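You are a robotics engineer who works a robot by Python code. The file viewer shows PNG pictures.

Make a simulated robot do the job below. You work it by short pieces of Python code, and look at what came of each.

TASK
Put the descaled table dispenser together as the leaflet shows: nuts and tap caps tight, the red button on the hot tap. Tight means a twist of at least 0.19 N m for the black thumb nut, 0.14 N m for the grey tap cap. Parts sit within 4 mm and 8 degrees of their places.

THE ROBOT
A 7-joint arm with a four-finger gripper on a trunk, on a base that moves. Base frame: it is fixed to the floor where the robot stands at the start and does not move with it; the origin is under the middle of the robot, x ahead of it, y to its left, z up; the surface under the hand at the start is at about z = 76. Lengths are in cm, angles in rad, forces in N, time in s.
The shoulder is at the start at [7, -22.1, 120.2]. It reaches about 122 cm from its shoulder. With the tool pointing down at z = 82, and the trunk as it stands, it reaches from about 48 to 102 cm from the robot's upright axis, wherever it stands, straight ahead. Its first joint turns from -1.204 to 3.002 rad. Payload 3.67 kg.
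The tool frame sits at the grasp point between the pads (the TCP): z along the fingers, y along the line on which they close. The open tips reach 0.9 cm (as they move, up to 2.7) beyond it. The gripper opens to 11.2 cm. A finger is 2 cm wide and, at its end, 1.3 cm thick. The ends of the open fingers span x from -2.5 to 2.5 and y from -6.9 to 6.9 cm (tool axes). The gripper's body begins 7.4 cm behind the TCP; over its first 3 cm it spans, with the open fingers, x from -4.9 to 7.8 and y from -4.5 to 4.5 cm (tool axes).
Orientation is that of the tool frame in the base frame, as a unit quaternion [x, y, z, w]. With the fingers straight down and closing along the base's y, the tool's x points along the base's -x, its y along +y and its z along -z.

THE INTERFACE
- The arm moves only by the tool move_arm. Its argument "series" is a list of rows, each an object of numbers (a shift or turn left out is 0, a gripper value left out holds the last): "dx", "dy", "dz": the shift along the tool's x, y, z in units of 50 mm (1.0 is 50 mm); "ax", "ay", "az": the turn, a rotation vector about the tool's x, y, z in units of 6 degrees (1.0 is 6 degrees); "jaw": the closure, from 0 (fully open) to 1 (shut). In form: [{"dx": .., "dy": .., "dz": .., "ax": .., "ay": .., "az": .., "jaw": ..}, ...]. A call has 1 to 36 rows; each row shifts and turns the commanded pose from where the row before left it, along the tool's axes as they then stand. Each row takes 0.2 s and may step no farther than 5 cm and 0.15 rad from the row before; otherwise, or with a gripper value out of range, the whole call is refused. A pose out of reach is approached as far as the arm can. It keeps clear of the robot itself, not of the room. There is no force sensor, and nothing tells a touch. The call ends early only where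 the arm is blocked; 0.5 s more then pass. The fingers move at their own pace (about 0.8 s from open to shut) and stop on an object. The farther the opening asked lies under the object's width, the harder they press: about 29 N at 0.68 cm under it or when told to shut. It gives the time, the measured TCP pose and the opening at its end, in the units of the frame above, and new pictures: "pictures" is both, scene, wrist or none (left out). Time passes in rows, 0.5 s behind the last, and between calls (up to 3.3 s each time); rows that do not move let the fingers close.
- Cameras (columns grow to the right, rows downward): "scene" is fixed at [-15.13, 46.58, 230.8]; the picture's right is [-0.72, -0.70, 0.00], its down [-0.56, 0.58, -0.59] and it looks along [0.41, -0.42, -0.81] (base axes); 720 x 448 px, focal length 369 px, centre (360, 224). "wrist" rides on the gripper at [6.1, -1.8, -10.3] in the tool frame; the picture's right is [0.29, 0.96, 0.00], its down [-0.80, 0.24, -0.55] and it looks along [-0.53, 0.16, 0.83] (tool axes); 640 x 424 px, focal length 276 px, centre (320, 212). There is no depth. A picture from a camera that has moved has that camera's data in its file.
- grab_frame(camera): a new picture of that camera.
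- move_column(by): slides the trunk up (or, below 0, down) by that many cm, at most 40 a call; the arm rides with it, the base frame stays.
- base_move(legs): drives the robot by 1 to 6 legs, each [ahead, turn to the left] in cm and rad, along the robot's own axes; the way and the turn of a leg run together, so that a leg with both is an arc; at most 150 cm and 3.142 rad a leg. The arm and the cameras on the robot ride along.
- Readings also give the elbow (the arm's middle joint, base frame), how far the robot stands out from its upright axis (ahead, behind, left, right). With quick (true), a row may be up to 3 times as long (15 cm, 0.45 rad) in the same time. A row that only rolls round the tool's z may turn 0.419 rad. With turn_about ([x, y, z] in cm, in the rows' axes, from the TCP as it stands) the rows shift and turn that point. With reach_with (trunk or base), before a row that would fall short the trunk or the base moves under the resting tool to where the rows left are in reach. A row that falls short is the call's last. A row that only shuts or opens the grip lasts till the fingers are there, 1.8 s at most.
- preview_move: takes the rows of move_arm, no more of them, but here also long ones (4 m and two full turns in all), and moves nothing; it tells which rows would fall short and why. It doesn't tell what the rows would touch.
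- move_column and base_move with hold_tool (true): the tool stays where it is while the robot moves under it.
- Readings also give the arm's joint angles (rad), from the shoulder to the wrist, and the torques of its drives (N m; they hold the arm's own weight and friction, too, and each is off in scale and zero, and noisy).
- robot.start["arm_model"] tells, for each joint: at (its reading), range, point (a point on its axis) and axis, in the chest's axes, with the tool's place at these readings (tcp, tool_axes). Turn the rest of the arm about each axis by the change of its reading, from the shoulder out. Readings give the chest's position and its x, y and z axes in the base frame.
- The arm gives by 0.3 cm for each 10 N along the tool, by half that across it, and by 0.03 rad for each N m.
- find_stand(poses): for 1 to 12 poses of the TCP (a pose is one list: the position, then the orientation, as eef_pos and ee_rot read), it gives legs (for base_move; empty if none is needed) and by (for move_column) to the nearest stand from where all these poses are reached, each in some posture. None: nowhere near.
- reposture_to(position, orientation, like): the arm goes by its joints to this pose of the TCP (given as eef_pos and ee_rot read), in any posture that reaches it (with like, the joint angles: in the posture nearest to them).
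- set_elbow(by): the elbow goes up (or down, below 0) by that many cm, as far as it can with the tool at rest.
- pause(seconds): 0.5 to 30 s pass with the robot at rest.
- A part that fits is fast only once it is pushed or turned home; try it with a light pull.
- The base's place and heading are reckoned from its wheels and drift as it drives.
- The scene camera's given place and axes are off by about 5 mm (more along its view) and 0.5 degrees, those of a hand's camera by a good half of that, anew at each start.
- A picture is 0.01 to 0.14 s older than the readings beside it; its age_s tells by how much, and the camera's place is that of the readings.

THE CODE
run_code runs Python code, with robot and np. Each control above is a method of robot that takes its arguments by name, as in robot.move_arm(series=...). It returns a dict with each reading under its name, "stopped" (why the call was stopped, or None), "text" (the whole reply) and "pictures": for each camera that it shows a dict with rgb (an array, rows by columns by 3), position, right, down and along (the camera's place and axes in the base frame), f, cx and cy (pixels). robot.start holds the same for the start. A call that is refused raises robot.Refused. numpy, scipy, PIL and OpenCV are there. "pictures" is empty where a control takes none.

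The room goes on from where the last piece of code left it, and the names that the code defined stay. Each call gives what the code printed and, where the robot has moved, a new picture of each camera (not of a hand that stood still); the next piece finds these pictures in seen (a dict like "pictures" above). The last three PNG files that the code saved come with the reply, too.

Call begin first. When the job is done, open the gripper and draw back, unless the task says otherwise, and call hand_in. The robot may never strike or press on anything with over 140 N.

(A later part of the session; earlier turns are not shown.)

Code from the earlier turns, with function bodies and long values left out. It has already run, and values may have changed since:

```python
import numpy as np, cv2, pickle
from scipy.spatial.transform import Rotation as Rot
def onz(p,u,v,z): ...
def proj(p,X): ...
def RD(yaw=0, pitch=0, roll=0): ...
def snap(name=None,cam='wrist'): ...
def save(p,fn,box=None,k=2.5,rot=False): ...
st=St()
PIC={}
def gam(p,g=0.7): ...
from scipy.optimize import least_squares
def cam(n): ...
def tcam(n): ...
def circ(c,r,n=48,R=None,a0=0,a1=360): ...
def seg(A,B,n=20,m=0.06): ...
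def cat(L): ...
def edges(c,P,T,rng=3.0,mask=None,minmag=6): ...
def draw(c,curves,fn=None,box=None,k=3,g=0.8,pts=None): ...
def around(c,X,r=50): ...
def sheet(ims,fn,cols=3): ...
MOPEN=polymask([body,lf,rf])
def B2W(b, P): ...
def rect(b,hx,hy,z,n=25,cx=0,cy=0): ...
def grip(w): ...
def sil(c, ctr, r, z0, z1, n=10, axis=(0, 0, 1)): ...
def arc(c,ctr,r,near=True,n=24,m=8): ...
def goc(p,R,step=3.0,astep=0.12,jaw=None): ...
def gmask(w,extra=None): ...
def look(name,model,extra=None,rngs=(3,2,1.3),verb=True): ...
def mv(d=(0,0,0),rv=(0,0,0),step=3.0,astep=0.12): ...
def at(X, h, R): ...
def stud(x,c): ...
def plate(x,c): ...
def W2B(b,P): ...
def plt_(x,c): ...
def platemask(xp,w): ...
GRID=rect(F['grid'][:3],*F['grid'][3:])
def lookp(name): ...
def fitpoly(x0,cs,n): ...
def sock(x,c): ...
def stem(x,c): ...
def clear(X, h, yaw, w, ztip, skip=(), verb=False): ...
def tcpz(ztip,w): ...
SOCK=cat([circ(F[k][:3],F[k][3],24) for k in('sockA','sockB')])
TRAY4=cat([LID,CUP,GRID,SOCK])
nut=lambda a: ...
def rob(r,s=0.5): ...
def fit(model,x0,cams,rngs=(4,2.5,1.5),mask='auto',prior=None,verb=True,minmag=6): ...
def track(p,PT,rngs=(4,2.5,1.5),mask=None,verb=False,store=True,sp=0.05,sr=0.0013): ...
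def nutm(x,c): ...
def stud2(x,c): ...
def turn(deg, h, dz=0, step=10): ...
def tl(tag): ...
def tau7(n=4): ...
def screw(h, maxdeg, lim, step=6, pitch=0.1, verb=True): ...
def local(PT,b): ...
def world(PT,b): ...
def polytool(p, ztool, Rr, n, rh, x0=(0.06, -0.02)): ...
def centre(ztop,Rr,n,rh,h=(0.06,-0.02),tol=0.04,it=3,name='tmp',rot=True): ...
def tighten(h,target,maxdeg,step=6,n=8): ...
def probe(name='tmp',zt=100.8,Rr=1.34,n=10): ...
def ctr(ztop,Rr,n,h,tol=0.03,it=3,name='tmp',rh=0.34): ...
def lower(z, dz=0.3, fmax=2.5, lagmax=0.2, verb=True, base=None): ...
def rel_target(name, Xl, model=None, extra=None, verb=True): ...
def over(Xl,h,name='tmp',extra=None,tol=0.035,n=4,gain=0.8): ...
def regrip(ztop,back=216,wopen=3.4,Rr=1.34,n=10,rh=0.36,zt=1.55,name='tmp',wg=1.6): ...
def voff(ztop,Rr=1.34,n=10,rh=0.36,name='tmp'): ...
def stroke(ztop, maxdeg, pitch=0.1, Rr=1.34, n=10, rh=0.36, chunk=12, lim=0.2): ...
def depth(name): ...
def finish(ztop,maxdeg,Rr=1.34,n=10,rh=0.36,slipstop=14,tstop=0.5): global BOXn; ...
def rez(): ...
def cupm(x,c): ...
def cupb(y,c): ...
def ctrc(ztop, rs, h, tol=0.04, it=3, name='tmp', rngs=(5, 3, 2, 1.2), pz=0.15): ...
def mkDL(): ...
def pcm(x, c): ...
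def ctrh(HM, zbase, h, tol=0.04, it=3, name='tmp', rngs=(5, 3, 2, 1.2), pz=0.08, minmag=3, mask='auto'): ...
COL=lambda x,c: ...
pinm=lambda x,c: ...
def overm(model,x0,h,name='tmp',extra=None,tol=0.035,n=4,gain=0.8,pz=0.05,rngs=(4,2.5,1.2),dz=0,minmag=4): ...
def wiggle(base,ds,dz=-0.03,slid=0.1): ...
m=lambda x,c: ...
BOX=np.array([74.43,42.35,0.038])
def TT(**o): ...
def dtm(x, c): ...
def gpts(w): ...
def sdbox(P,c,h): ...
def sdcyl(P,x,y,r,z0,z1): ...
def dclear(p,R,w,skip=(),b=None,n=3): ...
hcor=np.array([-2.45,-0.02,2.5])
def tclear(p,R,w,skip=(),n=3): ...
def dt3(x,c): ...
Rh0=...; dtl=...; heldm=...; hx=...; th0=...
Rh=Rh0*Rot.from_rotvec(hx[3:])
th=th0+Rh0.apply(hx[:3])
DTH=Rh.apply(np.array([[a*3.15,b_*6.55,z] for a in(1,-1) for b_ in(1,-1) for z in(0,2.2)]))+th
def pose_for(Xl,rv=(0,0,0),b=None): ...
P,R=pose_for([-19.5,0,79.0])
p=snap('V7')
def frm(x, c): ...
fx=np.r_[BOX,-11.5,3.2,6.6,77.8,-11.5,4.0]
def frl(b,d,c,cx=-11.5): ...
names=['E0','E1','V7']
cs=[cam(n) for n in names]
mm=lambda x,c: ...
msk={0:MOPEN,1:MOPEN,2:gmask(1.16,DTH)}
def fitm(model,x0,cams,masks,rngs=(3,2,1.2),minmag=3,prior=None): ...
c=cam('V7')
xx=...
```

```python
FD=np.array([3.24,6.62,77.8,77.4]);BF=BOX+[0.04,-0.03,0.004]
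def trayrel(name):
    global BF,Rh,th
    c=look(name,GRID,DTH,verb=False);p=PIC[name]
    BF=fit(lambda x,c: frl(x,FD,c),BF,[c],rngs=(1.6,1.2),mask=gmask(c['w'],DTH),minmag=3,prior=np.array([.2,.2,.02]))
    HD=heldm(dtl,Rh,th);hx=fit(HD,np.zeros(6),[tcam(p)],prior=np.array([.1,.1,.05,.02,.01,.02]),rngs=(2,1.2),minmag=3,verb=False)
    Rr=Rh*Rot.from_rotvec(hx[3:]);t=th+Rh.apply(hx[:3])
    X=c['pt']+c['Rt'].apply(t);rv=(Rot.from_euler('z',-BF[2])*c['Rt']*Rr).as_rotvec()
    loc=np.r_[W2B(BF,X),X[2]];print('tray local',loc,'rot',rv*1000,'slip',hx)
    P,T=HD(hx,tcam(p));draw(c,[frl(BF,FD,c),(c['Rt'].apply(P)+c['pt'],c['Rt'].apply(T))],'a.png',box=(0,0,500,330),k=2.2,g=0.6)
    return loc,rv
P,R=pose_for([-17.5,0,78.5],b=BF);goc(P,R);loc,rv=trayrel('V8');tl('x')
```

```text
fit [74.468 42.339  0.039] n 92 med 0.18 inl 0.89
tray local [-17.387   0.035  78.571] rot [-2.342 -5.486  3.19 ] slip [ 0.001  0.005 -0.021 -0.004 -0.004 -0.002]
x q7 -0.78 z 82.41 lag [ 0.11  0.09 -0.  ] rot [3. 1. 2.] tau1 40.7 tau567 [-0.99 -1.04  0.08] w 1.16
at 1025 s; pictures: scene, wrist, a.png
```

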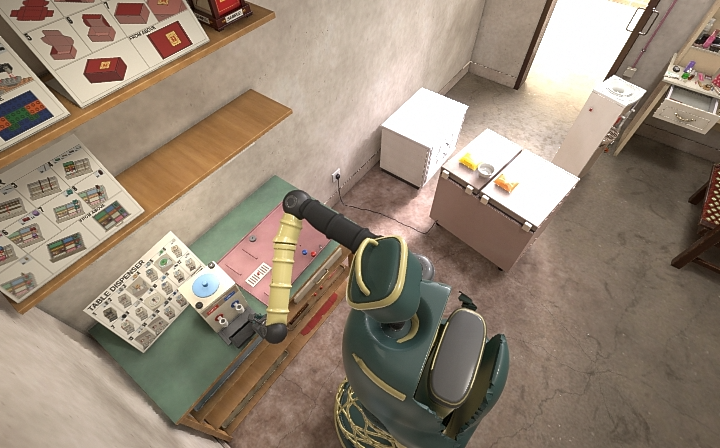

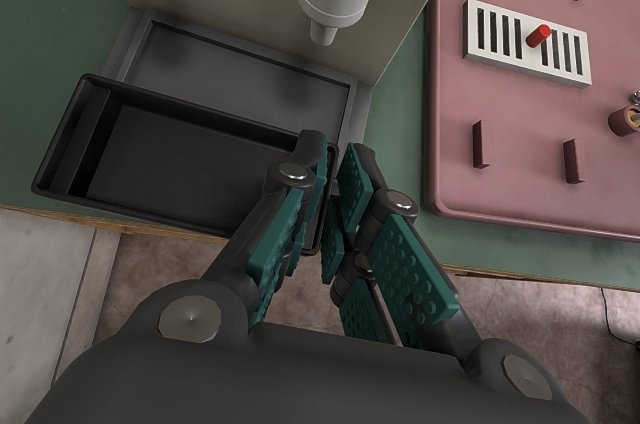

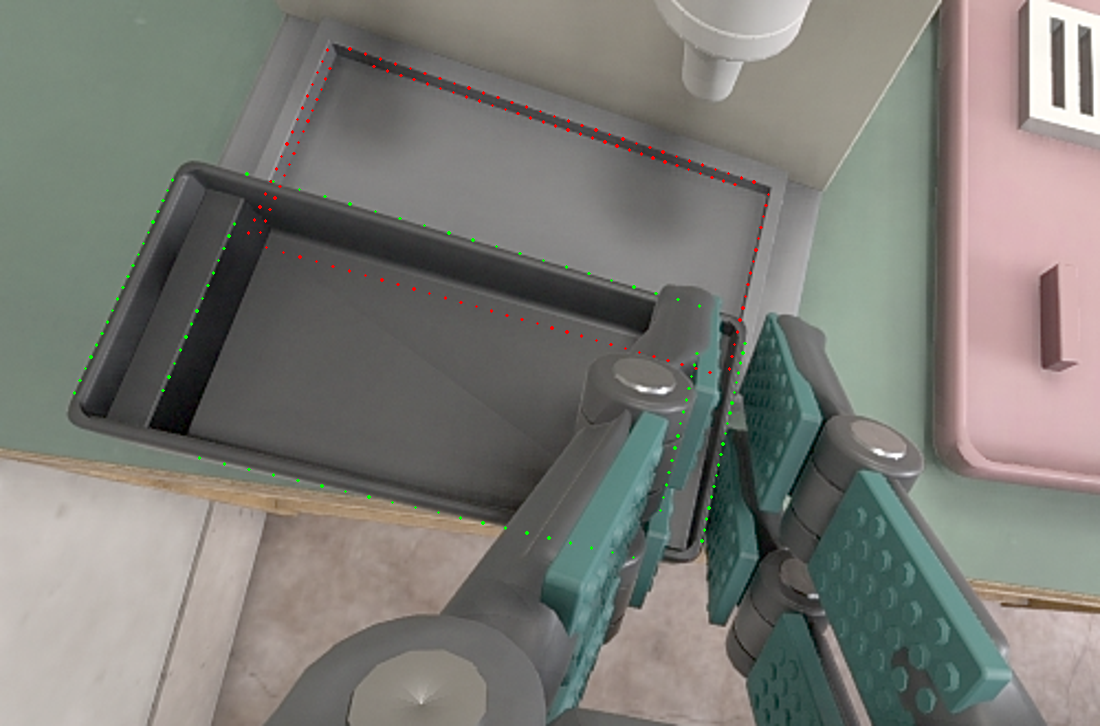

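```python
BOX=BF.copy();off=np.array([loc[0]+17.5,loc[1],loc[2]-78.5])
for X,rvv in(([-15.0,0,78.3],(0,0.04,0)),([-13.1,0,78.0],(0,0.083,0)),([-13.1,0,77.65],(0,0.083,0))):
    P,R=pose_for(X,rvv);print(dclear(P,R,1.16),dclear(P,R,1.8))
P,R=pose_for(np.array([-15.0,0,78.3])-off,np.array([0,0.06,0])-rv);goc(P,R,step=1);loc,rv2=trayrel('V9')
off+=loc-[-15,0,78.3]
P,R=pose_for(np.array([-13.15,0,78.0])-off,np.array([0,0.083,0])-rv);goc(P,R,step=0.7);loc,rv2=trayrel('V10');tl('x')
```

```text
[('frame', 1.29), ('base', 1.56), ('tapC', 1.61)] [('frame', 1.25), ('base', 1.52), ('tapC', 1.62)]
[('tapC', 0.26), ('frame', 0.62), ('base', 1.05)] [('tapC', 0.31), ('frame', 0.59), ('base', 1.02)]
[('frame', 0.27), ('tapC', 0.5), ('base', 0.7)] [('frame', 0.24), ('tapC', 0.48), ('base', 0.67)]
fit [74.516 42.34   0.037] n 76 med 0.14 inl 1.00
tray local [-15.069   0.018  78.269] rot [-2.842 57.286  1.166] slip [-0.001  0.003 -0.023 -0.003 -0.005 -0.003]
fit [74.505 42.369  0.039] n 40 med 0.17 inl 0.97
tray local [-13.191  -0.005  77.983] rot [-3.012 85.025 -3.811] slip [ 0.002  0.011 -0.034 -0.004 -0.006 -0.005]
x q7 -0.90 z 81.92 lag [-0.06 -0.01 -0.02] rot [-2.  5.  3.] tau1 41.0 tau567 [-1.02 -0.77  0.07] w 1.16
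at 1027 s; pictures: scene, wrist, a.png
```

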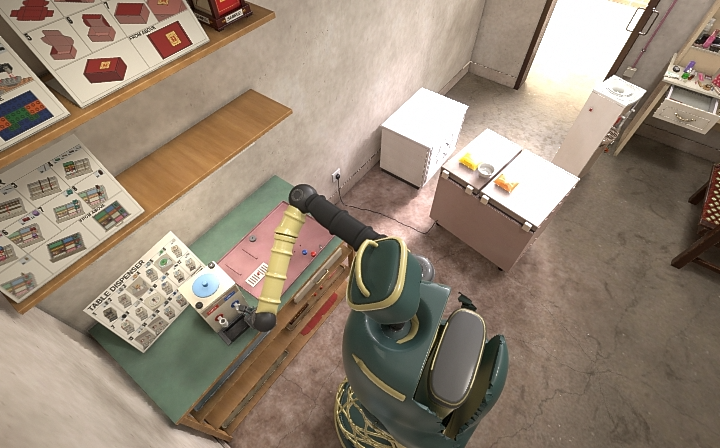

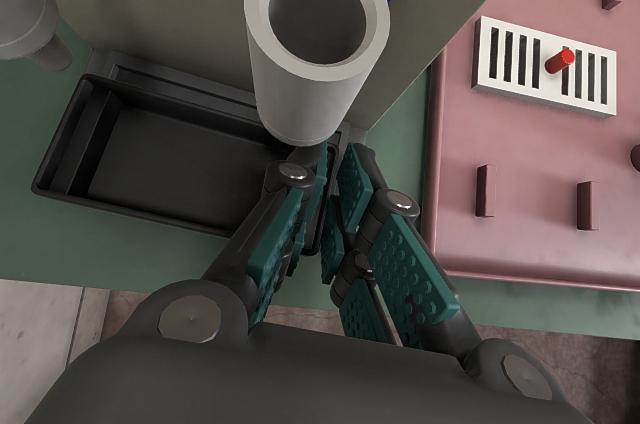

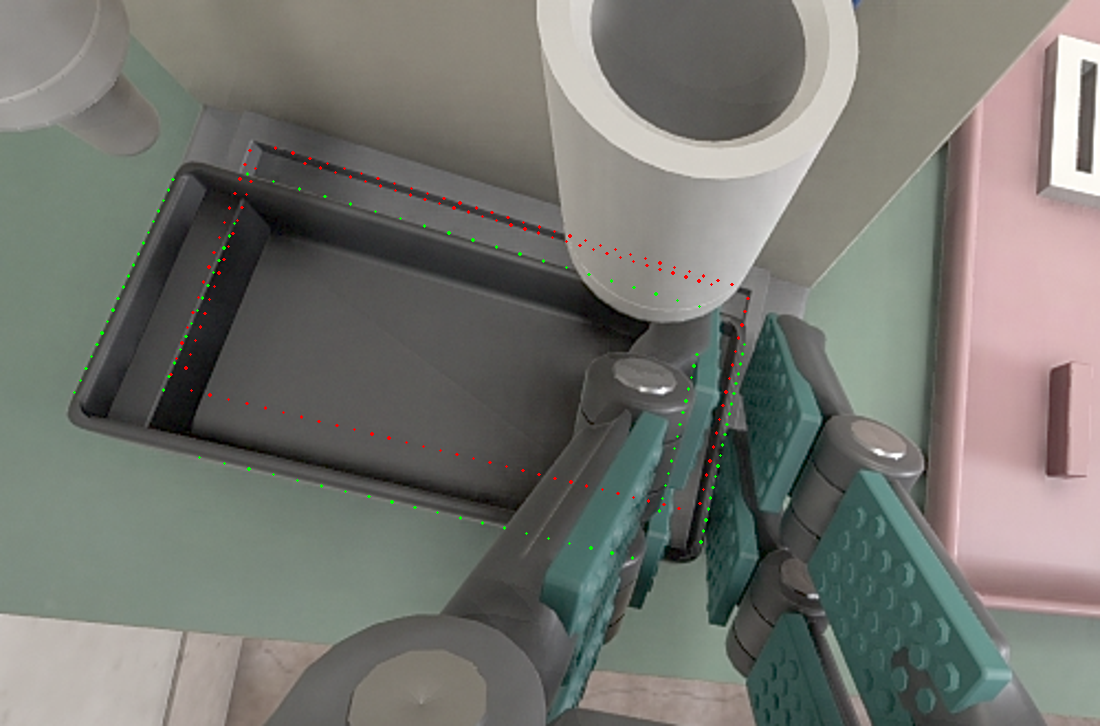

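```python
r=lower(st.cp[2]-0.55,dz=0.09,lagmax=0.3,fmax=1.5);loc,rv2=trayrel('V11');tl('x')
```

```text
CONTACT 81.89/0.04/0.0 81.74/-0.02/-1.1 81.80/0.13/1.3 81.80/0.22/3.1 lag [0.044 0.114 0.224]
fit [74.489 42.419  0.038] n 42 med 0.18 inl 0.98
tray local [-13.183  -0.027  77.797] rot [-5.85  85.967  0.735] slip [ 0.003  0.023 -0.038 -0.008 -0.004 -0.003]
x q7 -0.90 z 81.80 lag [0.04 0.11 0.22] rot [1. 3. 6.] tau1 38.9 tau567 [-0.32 -0.36  0.08] w 1.16
at 1029 s; pictures: scene, wrist, a.png
```

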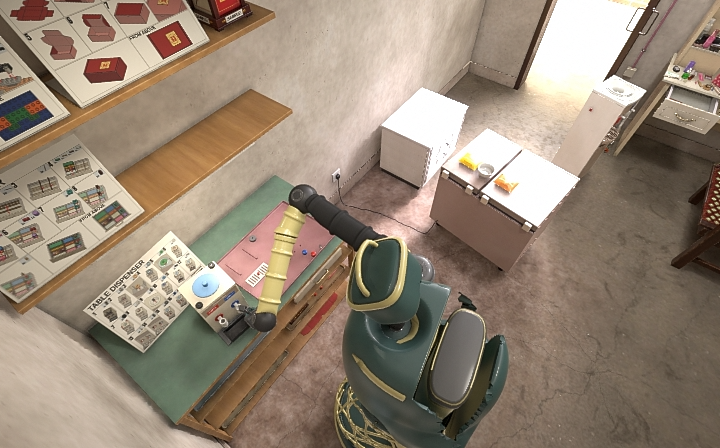

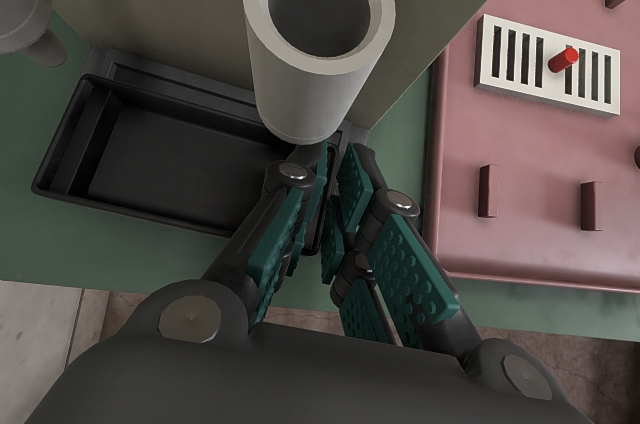

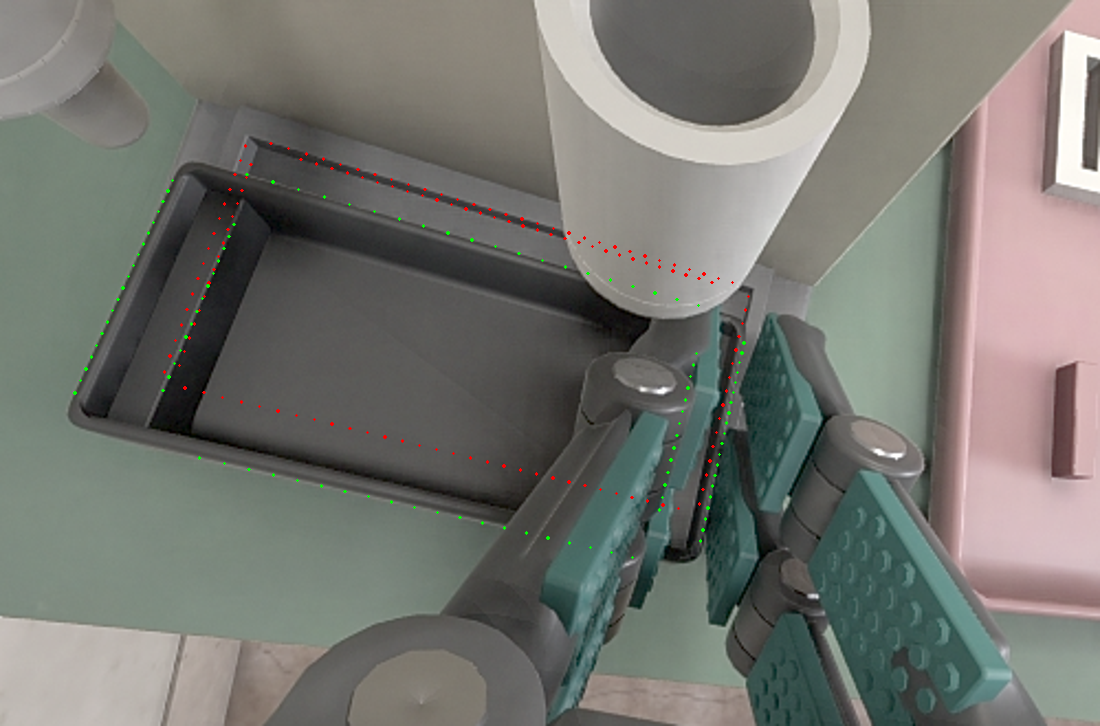

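```python
mv([0,0,0.2]);grip(1.8);tl('open')
n_=st.cR.apply([1,0,0]);a_=st.cR.apply([0,0,-1])
mv(n_*0.15+a_*0.4);mv(a_*2.2+n_*0.15,step=0.8);mv([-2,0,0.5],step=1.5);tl('out')
Rv=RD(180+np.degrees(BOX[2]),pitch=-40);goc(B2W(BOX,[[-19.5,-1,84.5]]),Rv)
c=look('V12',GRID,verb=False)
def dtw(b0):
    def m(x,c):
        Rr=Rot.from_euler('z',b0[2])*Rot.from_rotvec(x[3:6]);t=B2W(b0,[list(x[:3])])
        P,T=dtl(dict(position=Rr.inv().apply(c['position']-t)));return Rr.apply(P)+t,Rr.apply(T)
    return m
xt=fit(dtw(BOX),[-13.18,0,77.7,0,0.085,0],[c],rngs=(4,2,1.2),minmag=3,prior=np.array([.5,.5,.15,.03,.03,.05]))
draw(c,[frl(BOX,FD,c),dtw(BOX)(xt,c)],'a.png',box=(60,0,560,330),k=2.2,g=0.6)
```

```text
open q7 -0.90 z 81.83 lag [0.   0.15 0.05] rot [1. 3. 6.] tau1 40.7 tau567 [-0.96 -0.73  0.15] w 1.79
out q7 -0.86 z 84.34 lag [ 0.18 -0.02 -0.12] rot [1. 3. 6.] tau1 40.5 tau567 [-0.77 -0.71 -0.04] w 1.79
fit [-13.259   0.044  77.629  -0.002   0.1    -0.005] n 86 med 0.17 inl 0.95
at 1033 s; pictures: scene, wrist, a.png
```

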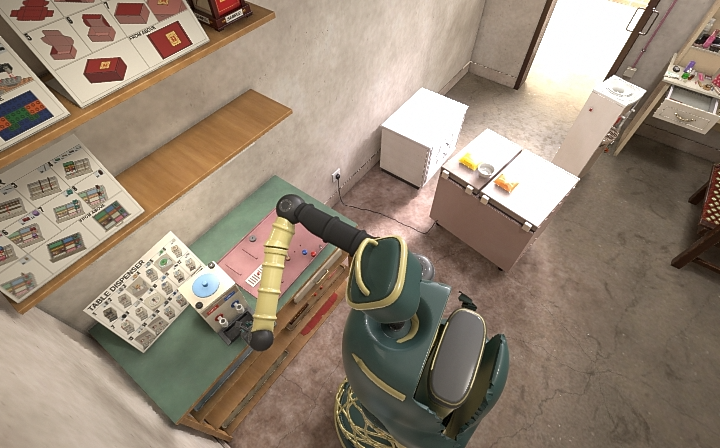

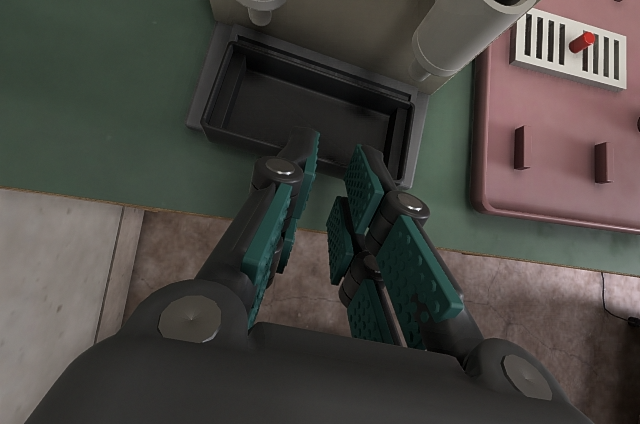

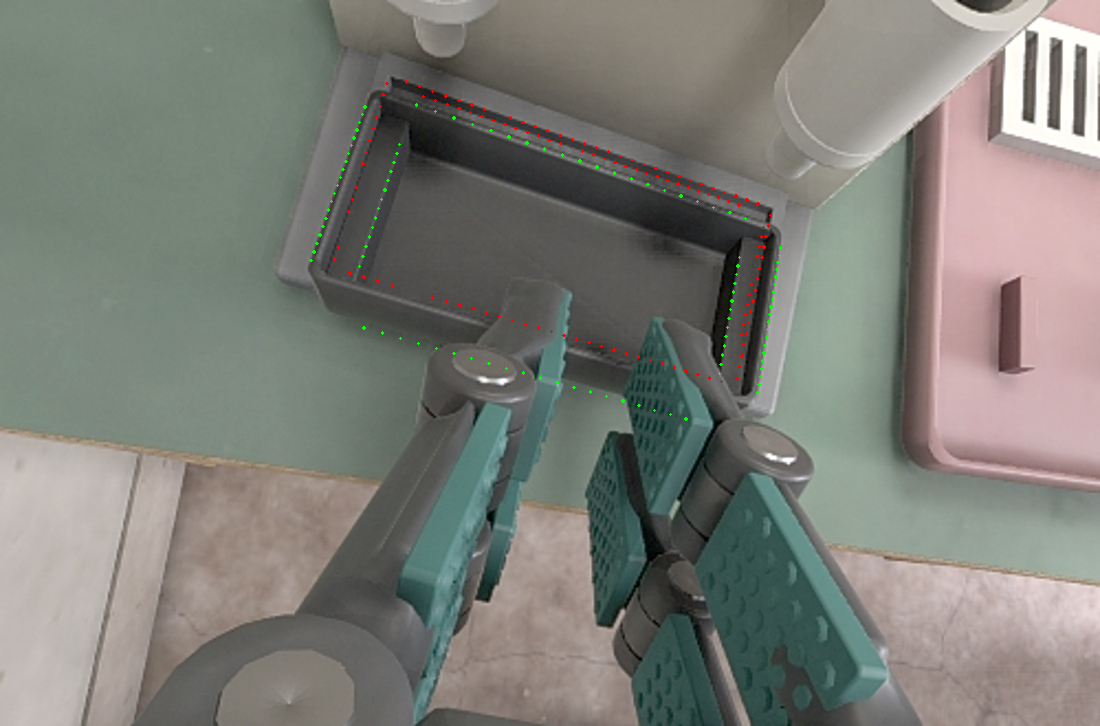

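```python
Rv=RD(180+np.degrees(BOX[2]),pitch=-30);hu=np.array([2.55,-0.02,2.5])
for xl in(-17.3,-14.4):
    P=at(B2W(BOX,[[xl,0,79.15]]),hu,Rv);print(P,dclear(P,Rv,4.0,n=4))
grip(4.0)
P=at(B2W(BOX,[[-17.6,0,79.15]]),hu,Rv);goc(P+[-0.5,0,2.5],Rv,step=2);goc(P,Rv,step=1);tl('x')
ux=np.array([np.cos(BOX[2]),np.sin(BOX[2]),0])
def pushlook(name='V13'):
    global xt
    c=look(name,GRID,verb=False)
    X=c['pt']+c['Rt'].apply(hu);print('tip',W2B(BOX,X),X[2],'lag',st.p-st.cp)
    return c
c=pushlook()
xt=fit(dtw(BOX),xt,[c],rngs=(4,2,1.2),minmag=3,prior=np.array([.5,.3,.1,.02,.03,.05]))
draw(c,[frl(BOX,FD,c),dtw(BOX)(xt,c)],'a.png',box=(60,0,560,330),k=2.2,g=0.6)
```

```text
[53.726 41.512 80.04 ] [('table', 0.52), ('frame', 2.56), ('base', 2.74), ('tapC', 4.96)]
[56.624 41.624 80.04 ] [('table', 0.52), ('frame', 0.79), ('base', 1.13), ('tapC', 2.13)]
x q7 -0.92 z 80.13 lag [ 0.01 -0.13  0.09] rot [ 4. -3.  1.] tau1 40.7 tau567 [-0.66 -0.59  0.09] w 4.0
tip [-17.566  -0.076] 79.24341309901718 lag [ 0.014 -0.13   0.09 ]
fit [-13.147   0.007  77.672   0.004   0.111  -0.006] n 68 med 0.20 inl 0.99
at 1036 s; pictures: scene, wrist, a.png
```

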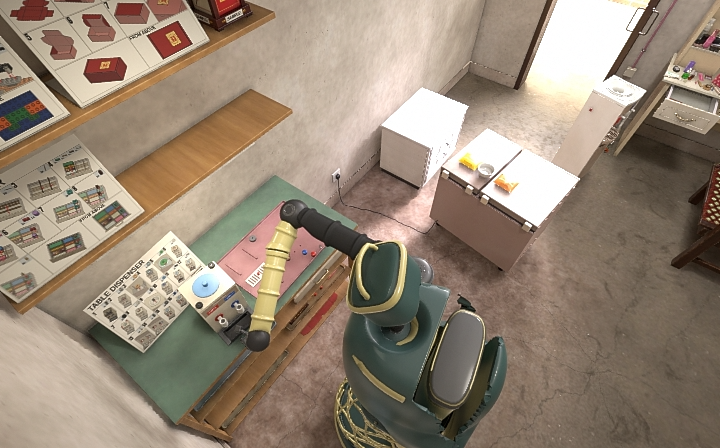

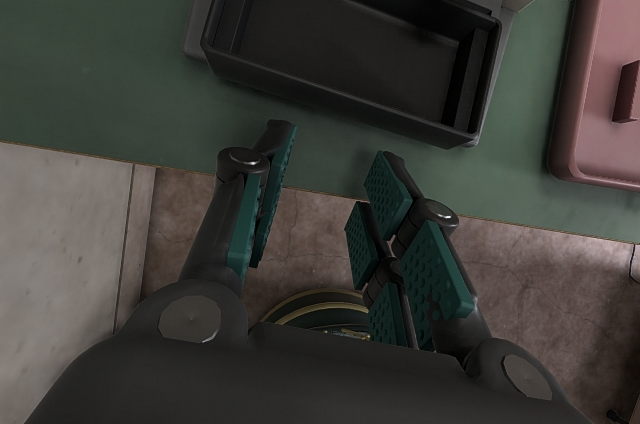

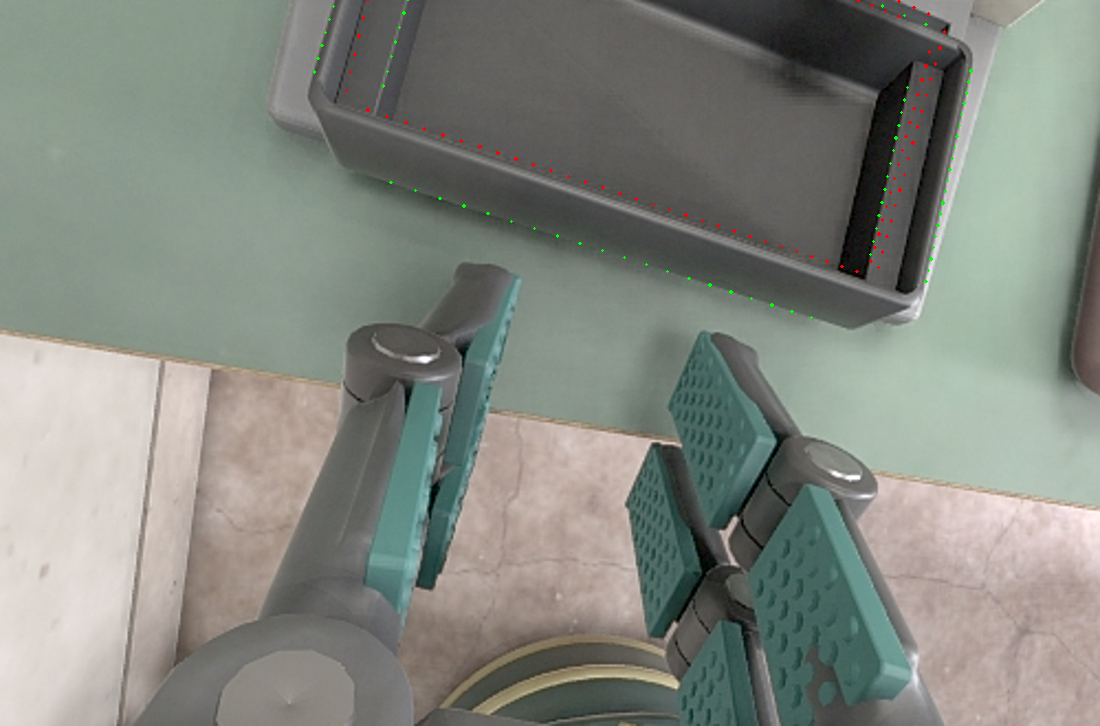

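```python
def trackt(c,guess=None):
    global xt
    g=xt.copy()
    if guess is not None: g[0]=guess
    xt=fit(dtw(BOX),g,[c],rngs=(5,3,2,1.2),minmag=3,prior=np.array([.5,.3,.1,.02,.05,.05]))
mv([0,0,-0.12]);mv(ux*1.3,step=0.7);trackt(pushlook())
for i in range(3):
    mv(ux*0.42,step=0.21);c=pushlook();X=W2B(BOX,c['pt']+c['Rt'].apply(hu));trackt(c,max(xt[0],X[0]+2.9))
draw(c,[frl(BOX,FD,c),dtw(BOX)(xt,c)],'a.png',box=(60,0,560,330),k=2.2,g=0.6)
```

```text
tip [-16.262  -0.06 ] 79.01948507767582 lag [ 0.064 -0.04  -0.02 ]
fit [-13.202   0.013  77.637   0.021   0.112  -0.003] n 75 med 0.14 inl 0.95
tip [-15.814  -0.102] 78.91467783816236 lag [ 0.115 -0.077 -0.14 ]
fit [-12.75    0.022  77.566   0.023   0.098   0.007] n 74 med 0.13 inl 1.00
tip [-15.511  -0.062] 78.94416805543732 lag [-0.045 -0.033 -0.04 ]
fit [-12.577   0.095  77.588   0.026   0.088   0.007] n 74 med 0.15 inl 0.96
tip [-15.03    0.007] 78.93267186716544 lag [ 0.075  0.021 -0.14 ]
fit [-12.109   0.101  77.606   0.036   0.091   0.002] n 74 med 0.09 inl 0.91
at 1041 s; pictures: scene, wrist, a.png
```

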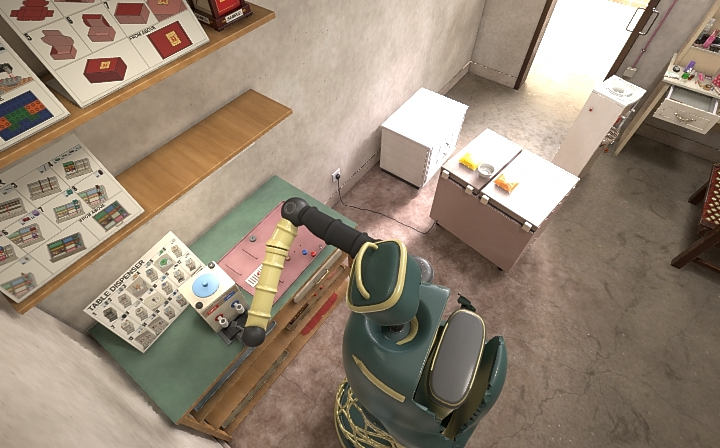

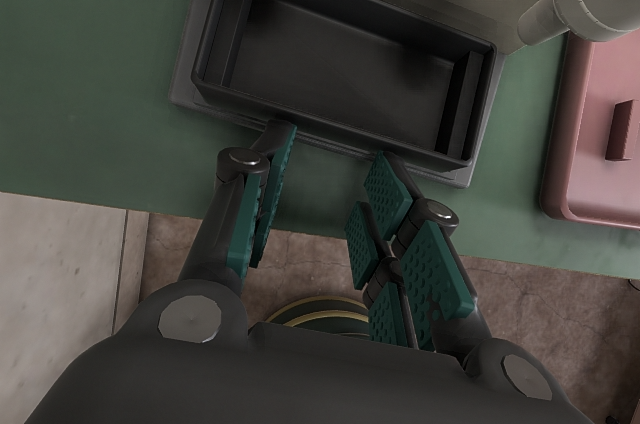

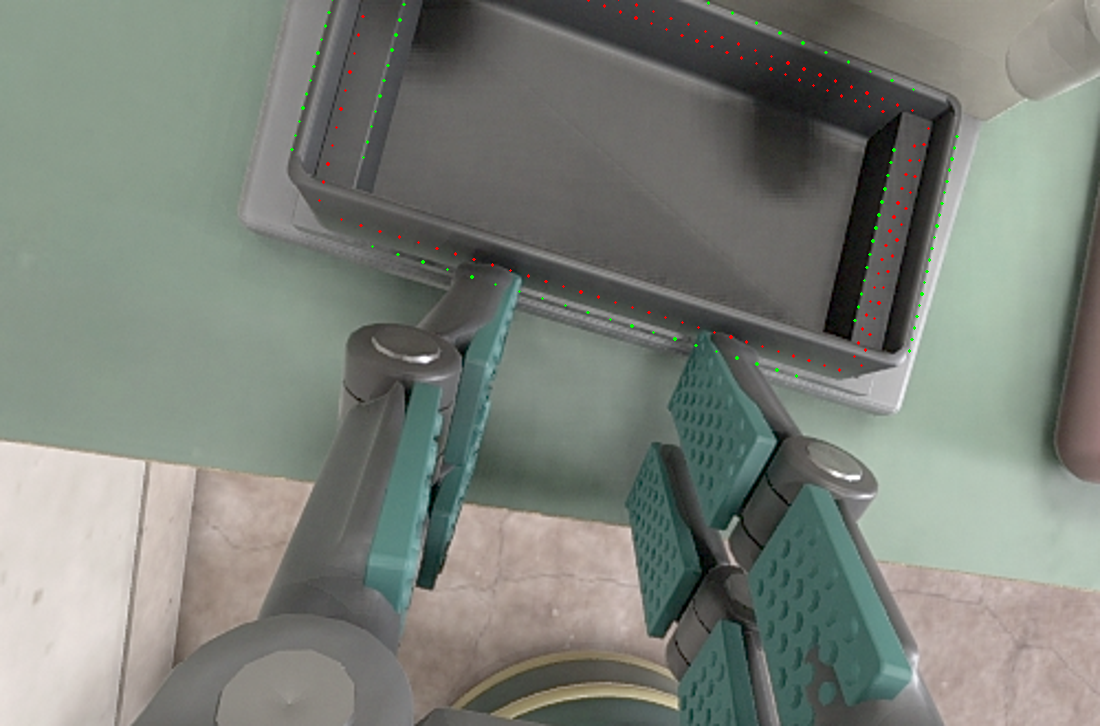

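```python
mv([0,0,0.08])
for i in range(3):
    mv(ux*0.18,step=0.18);c=pushlook();X=W2B(BOX,c['pt']+c['Rt'].apply(hu))
    if X[0]>-14.56: break
mv(-ux*1.0);mv([-1,0,3],step=1.5)
goc(B2W(BOX,[[-20,-0.5,84.5]]),RD(180+np.degrees(BOX[2]),pitch=-55));grip(9)
c=look('V14',GRID,verb=False)
xt=fit(dtw(BOX),[-11.55,0,77.4,0,0,0],[c],rngs=(5,3,2,1.2),minmag=3,prior=np.array([.5,.5,.2,.05,.05,.05]))
draw(c,[dtw(BOX)(xt,c)],'a.png',box=(120,0,520,250),k=3,g=0.6)
save(gam(PIC['V14'],0.55),'b.png',box=(160,20,480,200),k=4)
```

```text
tip [-14.727  -0.033] 79.02868451985947 lag [ 0.136 -0.036 -0.02 ]
tip [-14.596  -0.002] 79.05052406887036 lag [ 0.106 -0.023 -0.04 ]
tip [-14.522  -0.055] 79.01541493708652 lag [ 0.056 -0.    -0.1  ]
fit [-11.428   0.029  77.207  -0.007   0.031  -0.005] n 90 med 0.13 inl 0.99
at 1047 s; pictures: scene, wrist, a.png, b.png
```

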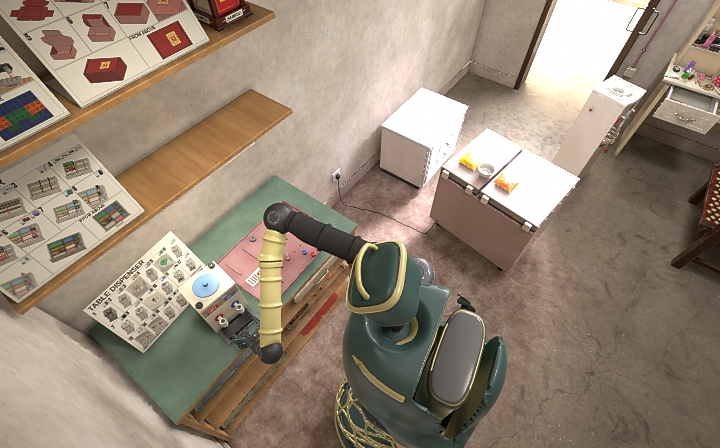

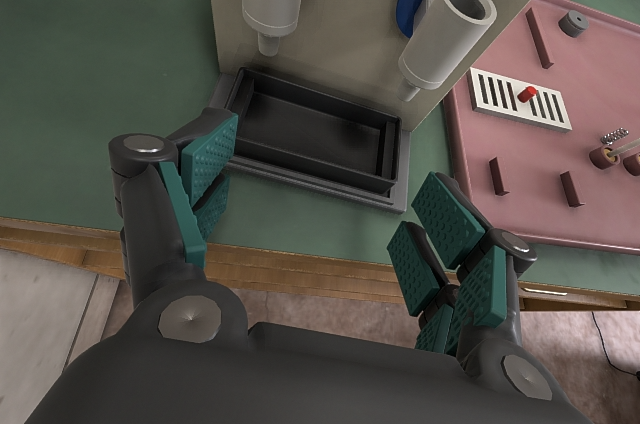

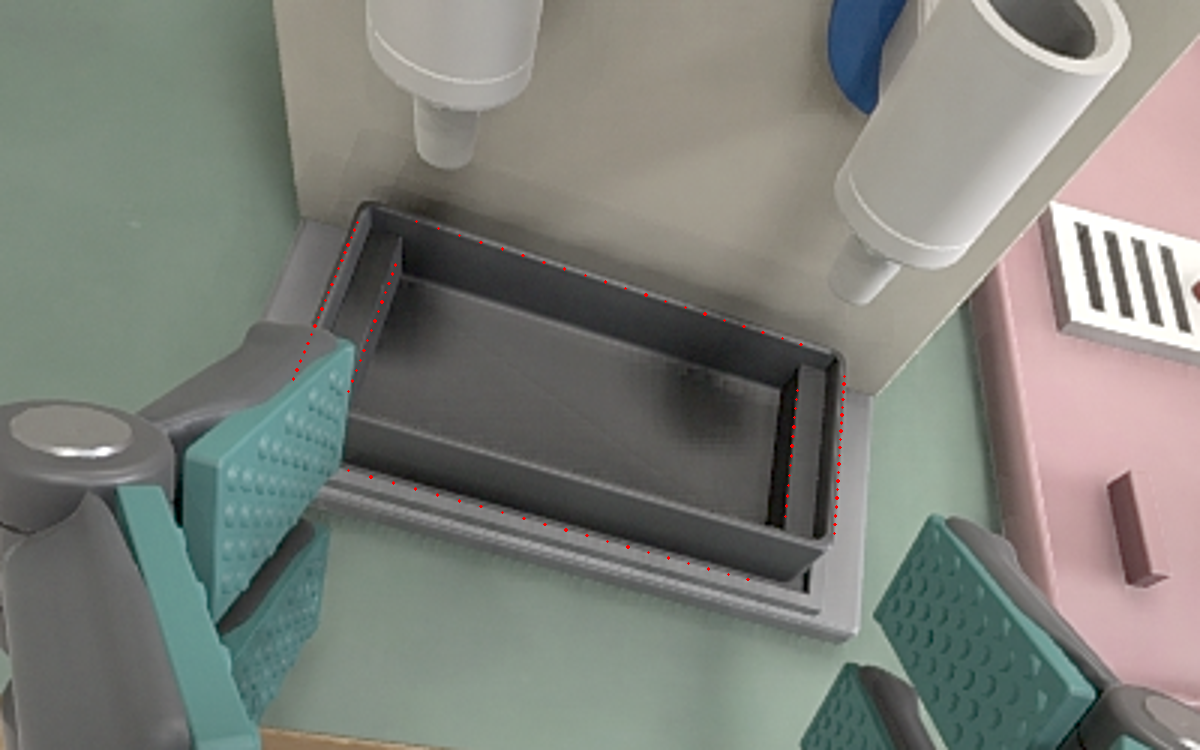

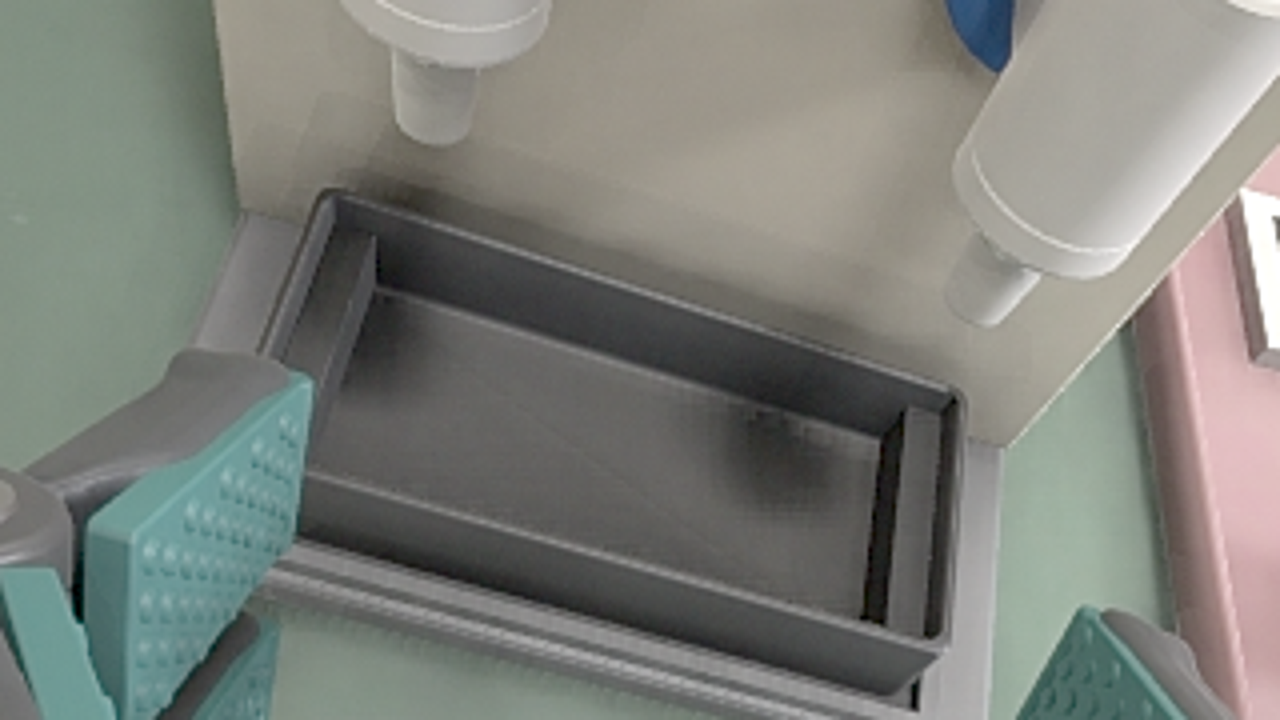

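```python
grip(11.2);goc(B2W(BOX,[[-21,-6,83.]]),RD(180+30,pitch=-65));tl('x');c2=look('V15',GRID,verb=False)
def rimw(b0):
    def m(x,c):
        Rr=Rot.from_euler('z',b0[2])*Rot.from_rotvec(x[3:6]);t=B2W(b0,[list(x[:3])])
        P,T=cat([rect([0,0,0],3.03,6.42,2.15,20),seg([-2.2,5.44,1.52],[2.4,5.44,1.52],10),seg([-2.2,-5.44,1.52],[2.4,-5.44,1.52],10)]);return Rr.apply(P)+t,Rr.apply(T)
    return m
xt=fit(rimw(BOX),[-11.5,0,77.35,0,0,0],[c,c2],rngs=(3,2,1.2),minmag=3,prior=np.array([.5,.5,.3,.05,.05,.05]))
draw(c2,[rimw(BOX)(xt,c2)],'a.png',box=(140,20,500,260),k=3.3,g=0.55)
```

```text
x q7 -0.28 z 83.00 lag [-0.11  0.24 -0.  ] rot [ 5. -2.  5.] tau1 34.9 tau567 [-0.36 -1.56  0.09] w 11.17
fit [-11.563   0.095  77.365  -0.009   0.028  -0.006] n 184 med 0.33 inl 0.73
at 1050 s; pictures: scene, wrist, a.png
```

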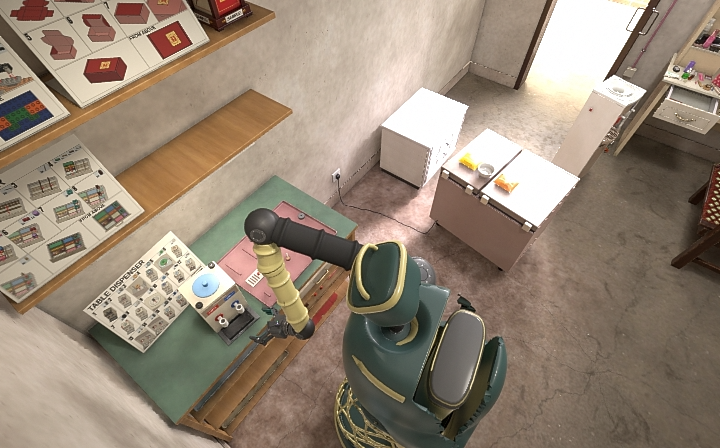

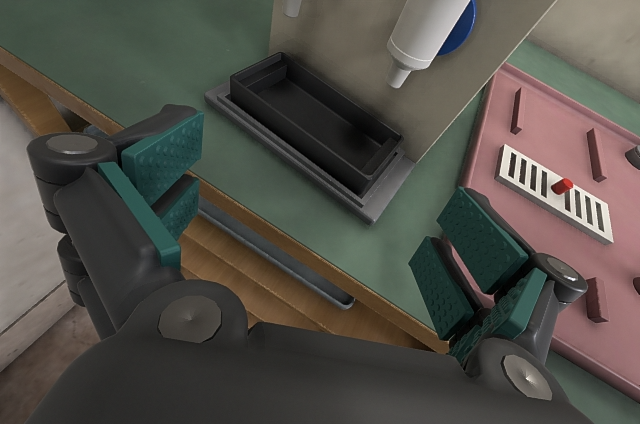

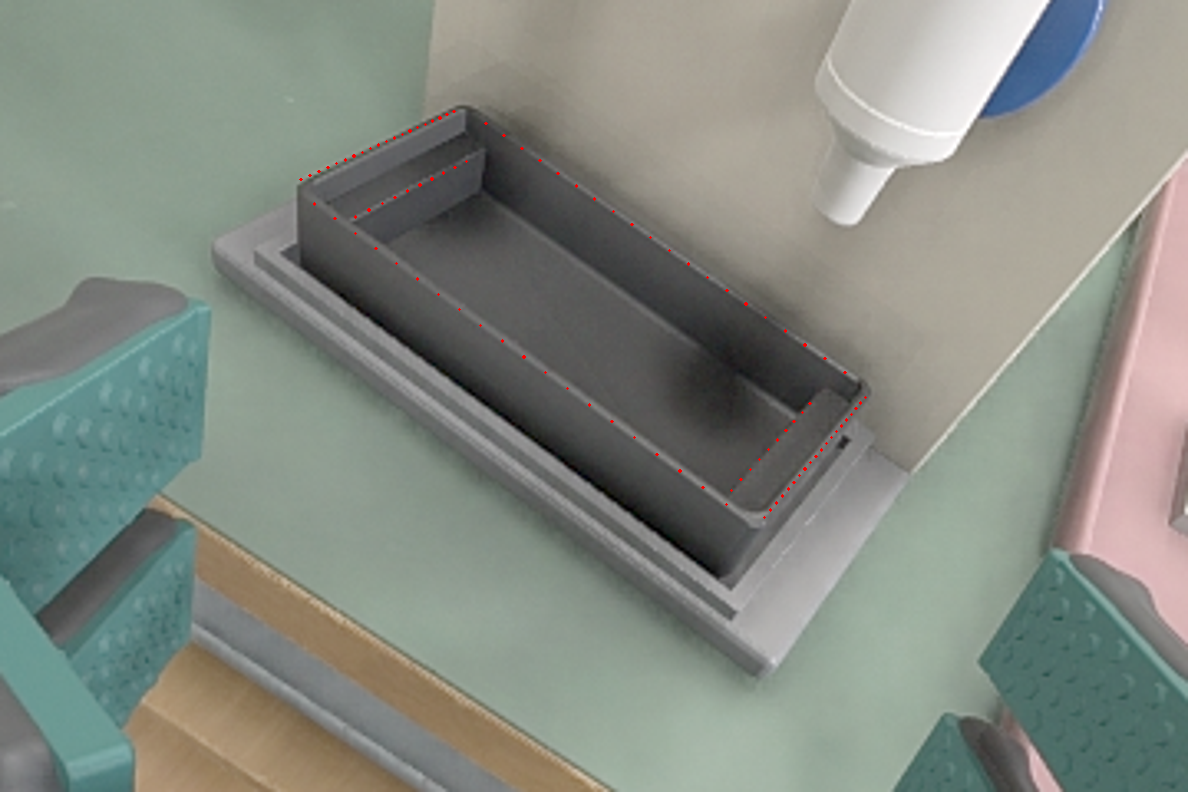

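```python
XT=xt.copy()
Rg=RD(180+np.degrees(0.152),pitch=-60)
goc(np.array([58,25,88.]),Rg);goc(np.array([70,19.5,85.]),Rg);tl('x');snap('W0')
goc(np.array([74,19,87.]),RD(188.7,pitch=-25));snap('W1')
cs=[]
for n in('W0','W1'):
    track(n,cat([SOCK,TRAY4]),verb=True);cs.append(cam(n))
def grm(x,c): # x,y,yaw,hx,hy,ztop,zbot, knob x,y, r, ztop
    b=x[:3];L=[rect(b,x[3],x[4],x[5],20)]
    Cb=B2W(b,[[-x[3],-x[4],x[6]],[x[3],-x[4],x[6]],[x[3],x[4],x[6]],[-x[3],x[4],x[6]]])
    for i in range(4):
        A,B=Cb[i],Cb[(i+1)%4];n=np.cross(B-A,[0,0,1]);n/=np.linalg.norm(n)
        if (c['position']-A)@n>3: L.append(seg(A,B,20))
    k=B2W(b,[[x[7],x[8],x[10]]]);L+=[arc(c,k-[0,0,0.08],x[9]-0.04,False,10),sil(c,k,x[9],x[5]+0.05,x[10]-0.2,8),arc(c,[k[0],k[1],x[5]],x[9],True,8)]
    return cat(L)
GX=fit(grm,[77.06,21.15,0.152,2.7,6.11,77.29,76.58,0,0,0.55,78.7],cs,rngs=(4,3,2,1.2),minmag=4)
sheet([draw(c,[grm(GX,c)],box=around(c,[77.06,21.15,77.5],110),k=3.3) for c in cs],'a.png',cols=2)
```

```text
x q7 -0.28 z 84.80 lag [ 0.19  0.08 -0.2 ] rot [ 2. -4.  6.] tau1 39.2 tau567 [-0.32 -1.54  0.05] w 11.17
track d [-0.009  0.048  0.16 ] [ 0.772 -0.432 -0.152] n 121 med 0.10
track d [-0.022 -0.007  0.104] [0.088 0.047 0.032] n 146 med 0.07
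fit [77.063 21.152  0.152  2.698  6.107 77.293 76.609  0.036  0.004  0.596 78.599] n 248 med 0.06 inl 1.00
at 1056 s; pictures: scene, wrist, a.png
```

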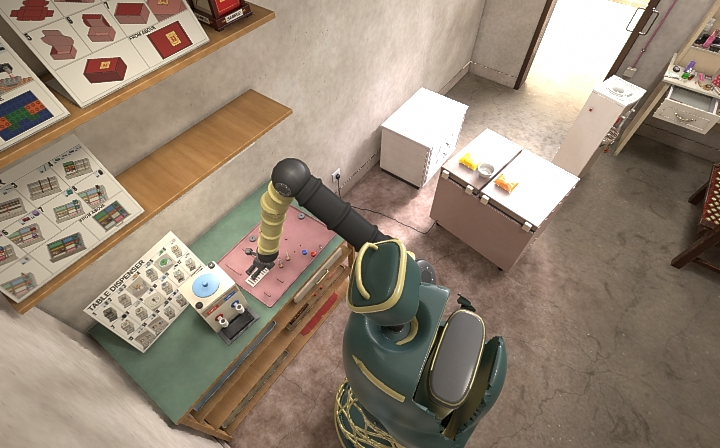

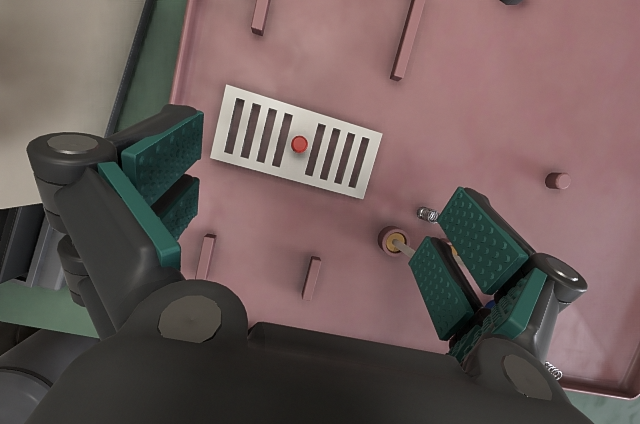

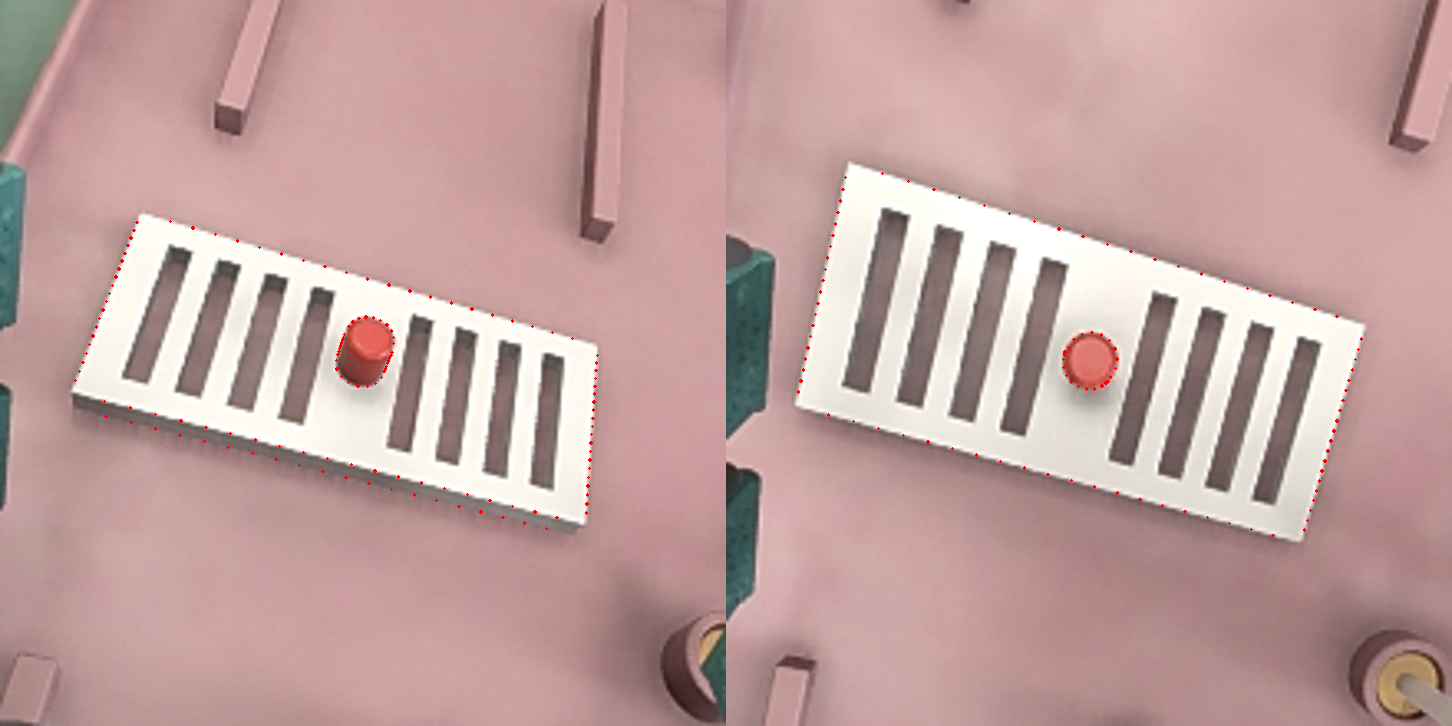

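```python
for th_ in(55,60,65):
    Rq=RD(180+np.degrees(BOX[2]),pitch=-th_)
    for lift in(0,1.0):
        Pq=at(B2W(BOX,[[-11.5+0.15,0,79.6+0.25+lift]]),hcor,Rq);print(th_,lift,dclear(Pq,Rq,1.2),dclear(Pq,Rq,1.9))
Pg=at(B2W(GX[:3],[[0.18,0,77.29+0.25]]),hcor,Rg);print(Pg,tclear(Pg,Rg,2.0))
grip(2.2);goc(Pg+[-0.5,0,4],Rg);goc(Pg+[0,0,1.8],Rg)
def g3(x,c): return grm([x[0],x[1],x[2],*GX[3:]],c)
def corner(name):
    c=look(name,cat([SOCK,TRAY4,GRID]),verb=False);g=fit(g3,GX[:3],[c],rngs=(3,2,1.2),minmag=4,verb=False)
    X=c['pt']+c['Rt'].apply(hcor);l=W2B(g,X);print('grid',g,'corner',l,X[2],'inl %.2f'%st.inl);return c,g,np.r_[l,X[2]]
c,g,l=corner('W2');mv(Rot.from_euler('z',g[2]).apply([0.18-l[0],-l[1],0]));c,g,l=corner('W2')
draw(c,[g3(g,c)],'a.png',box=(120,60,520,320),k=2.7)
```

```text
55 0 [('tapC', 0.01), ('tapH', 0.04), ('body', 0.93)] [('tapC', -0.33), ('tapH', -0.29), ('body', 0.89)]
55 1.0 [('tapC', 0.01), ('tapH', 0.04), ('body', 0.93)] [('tapC', -0.33), ('tapH', -0.29), ('body', 0.89)]
60 0 [('tapC', 0.32), ('tapH', 0.35), ('body', 1.29)] [('tapC', 0.05), ('tapH', 0.07), ('body', 1.26)]
60 1.0 [('tapC', 0.32), ('tapH', 0.35), ('body', 1.29)] [('tapC', 0.05), ('tapH', 0.07), ('body', 1.26)]
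65 0 [('tapC', 0.65), ('tapH', 0.69), ('body', 1.68)] [('tapC', 0.3), ('tapH', 0.34), ('body', 1.64)]
65 1.0 [('tapC', 0.65), ('tapH', 0.69), ('body', 1.68)] [('tapC', 0.3), ('tapH', 0.34), ('body', 1.64)]
[76.315 21.018 80.912] [('floor', 0.89), ('rim', 4.4), ('stB', 5.62)]
grid [77.048 21.157  0.163] corner [0.42  0.154] 79.26842217487469 inl 1.00
grid [77.053 21.158  0.15 ] corner [ 0.146 -0.005] 79.3917648480116 inl 1.00
at 1060 s; pictures: scene, wrist, a.png
```

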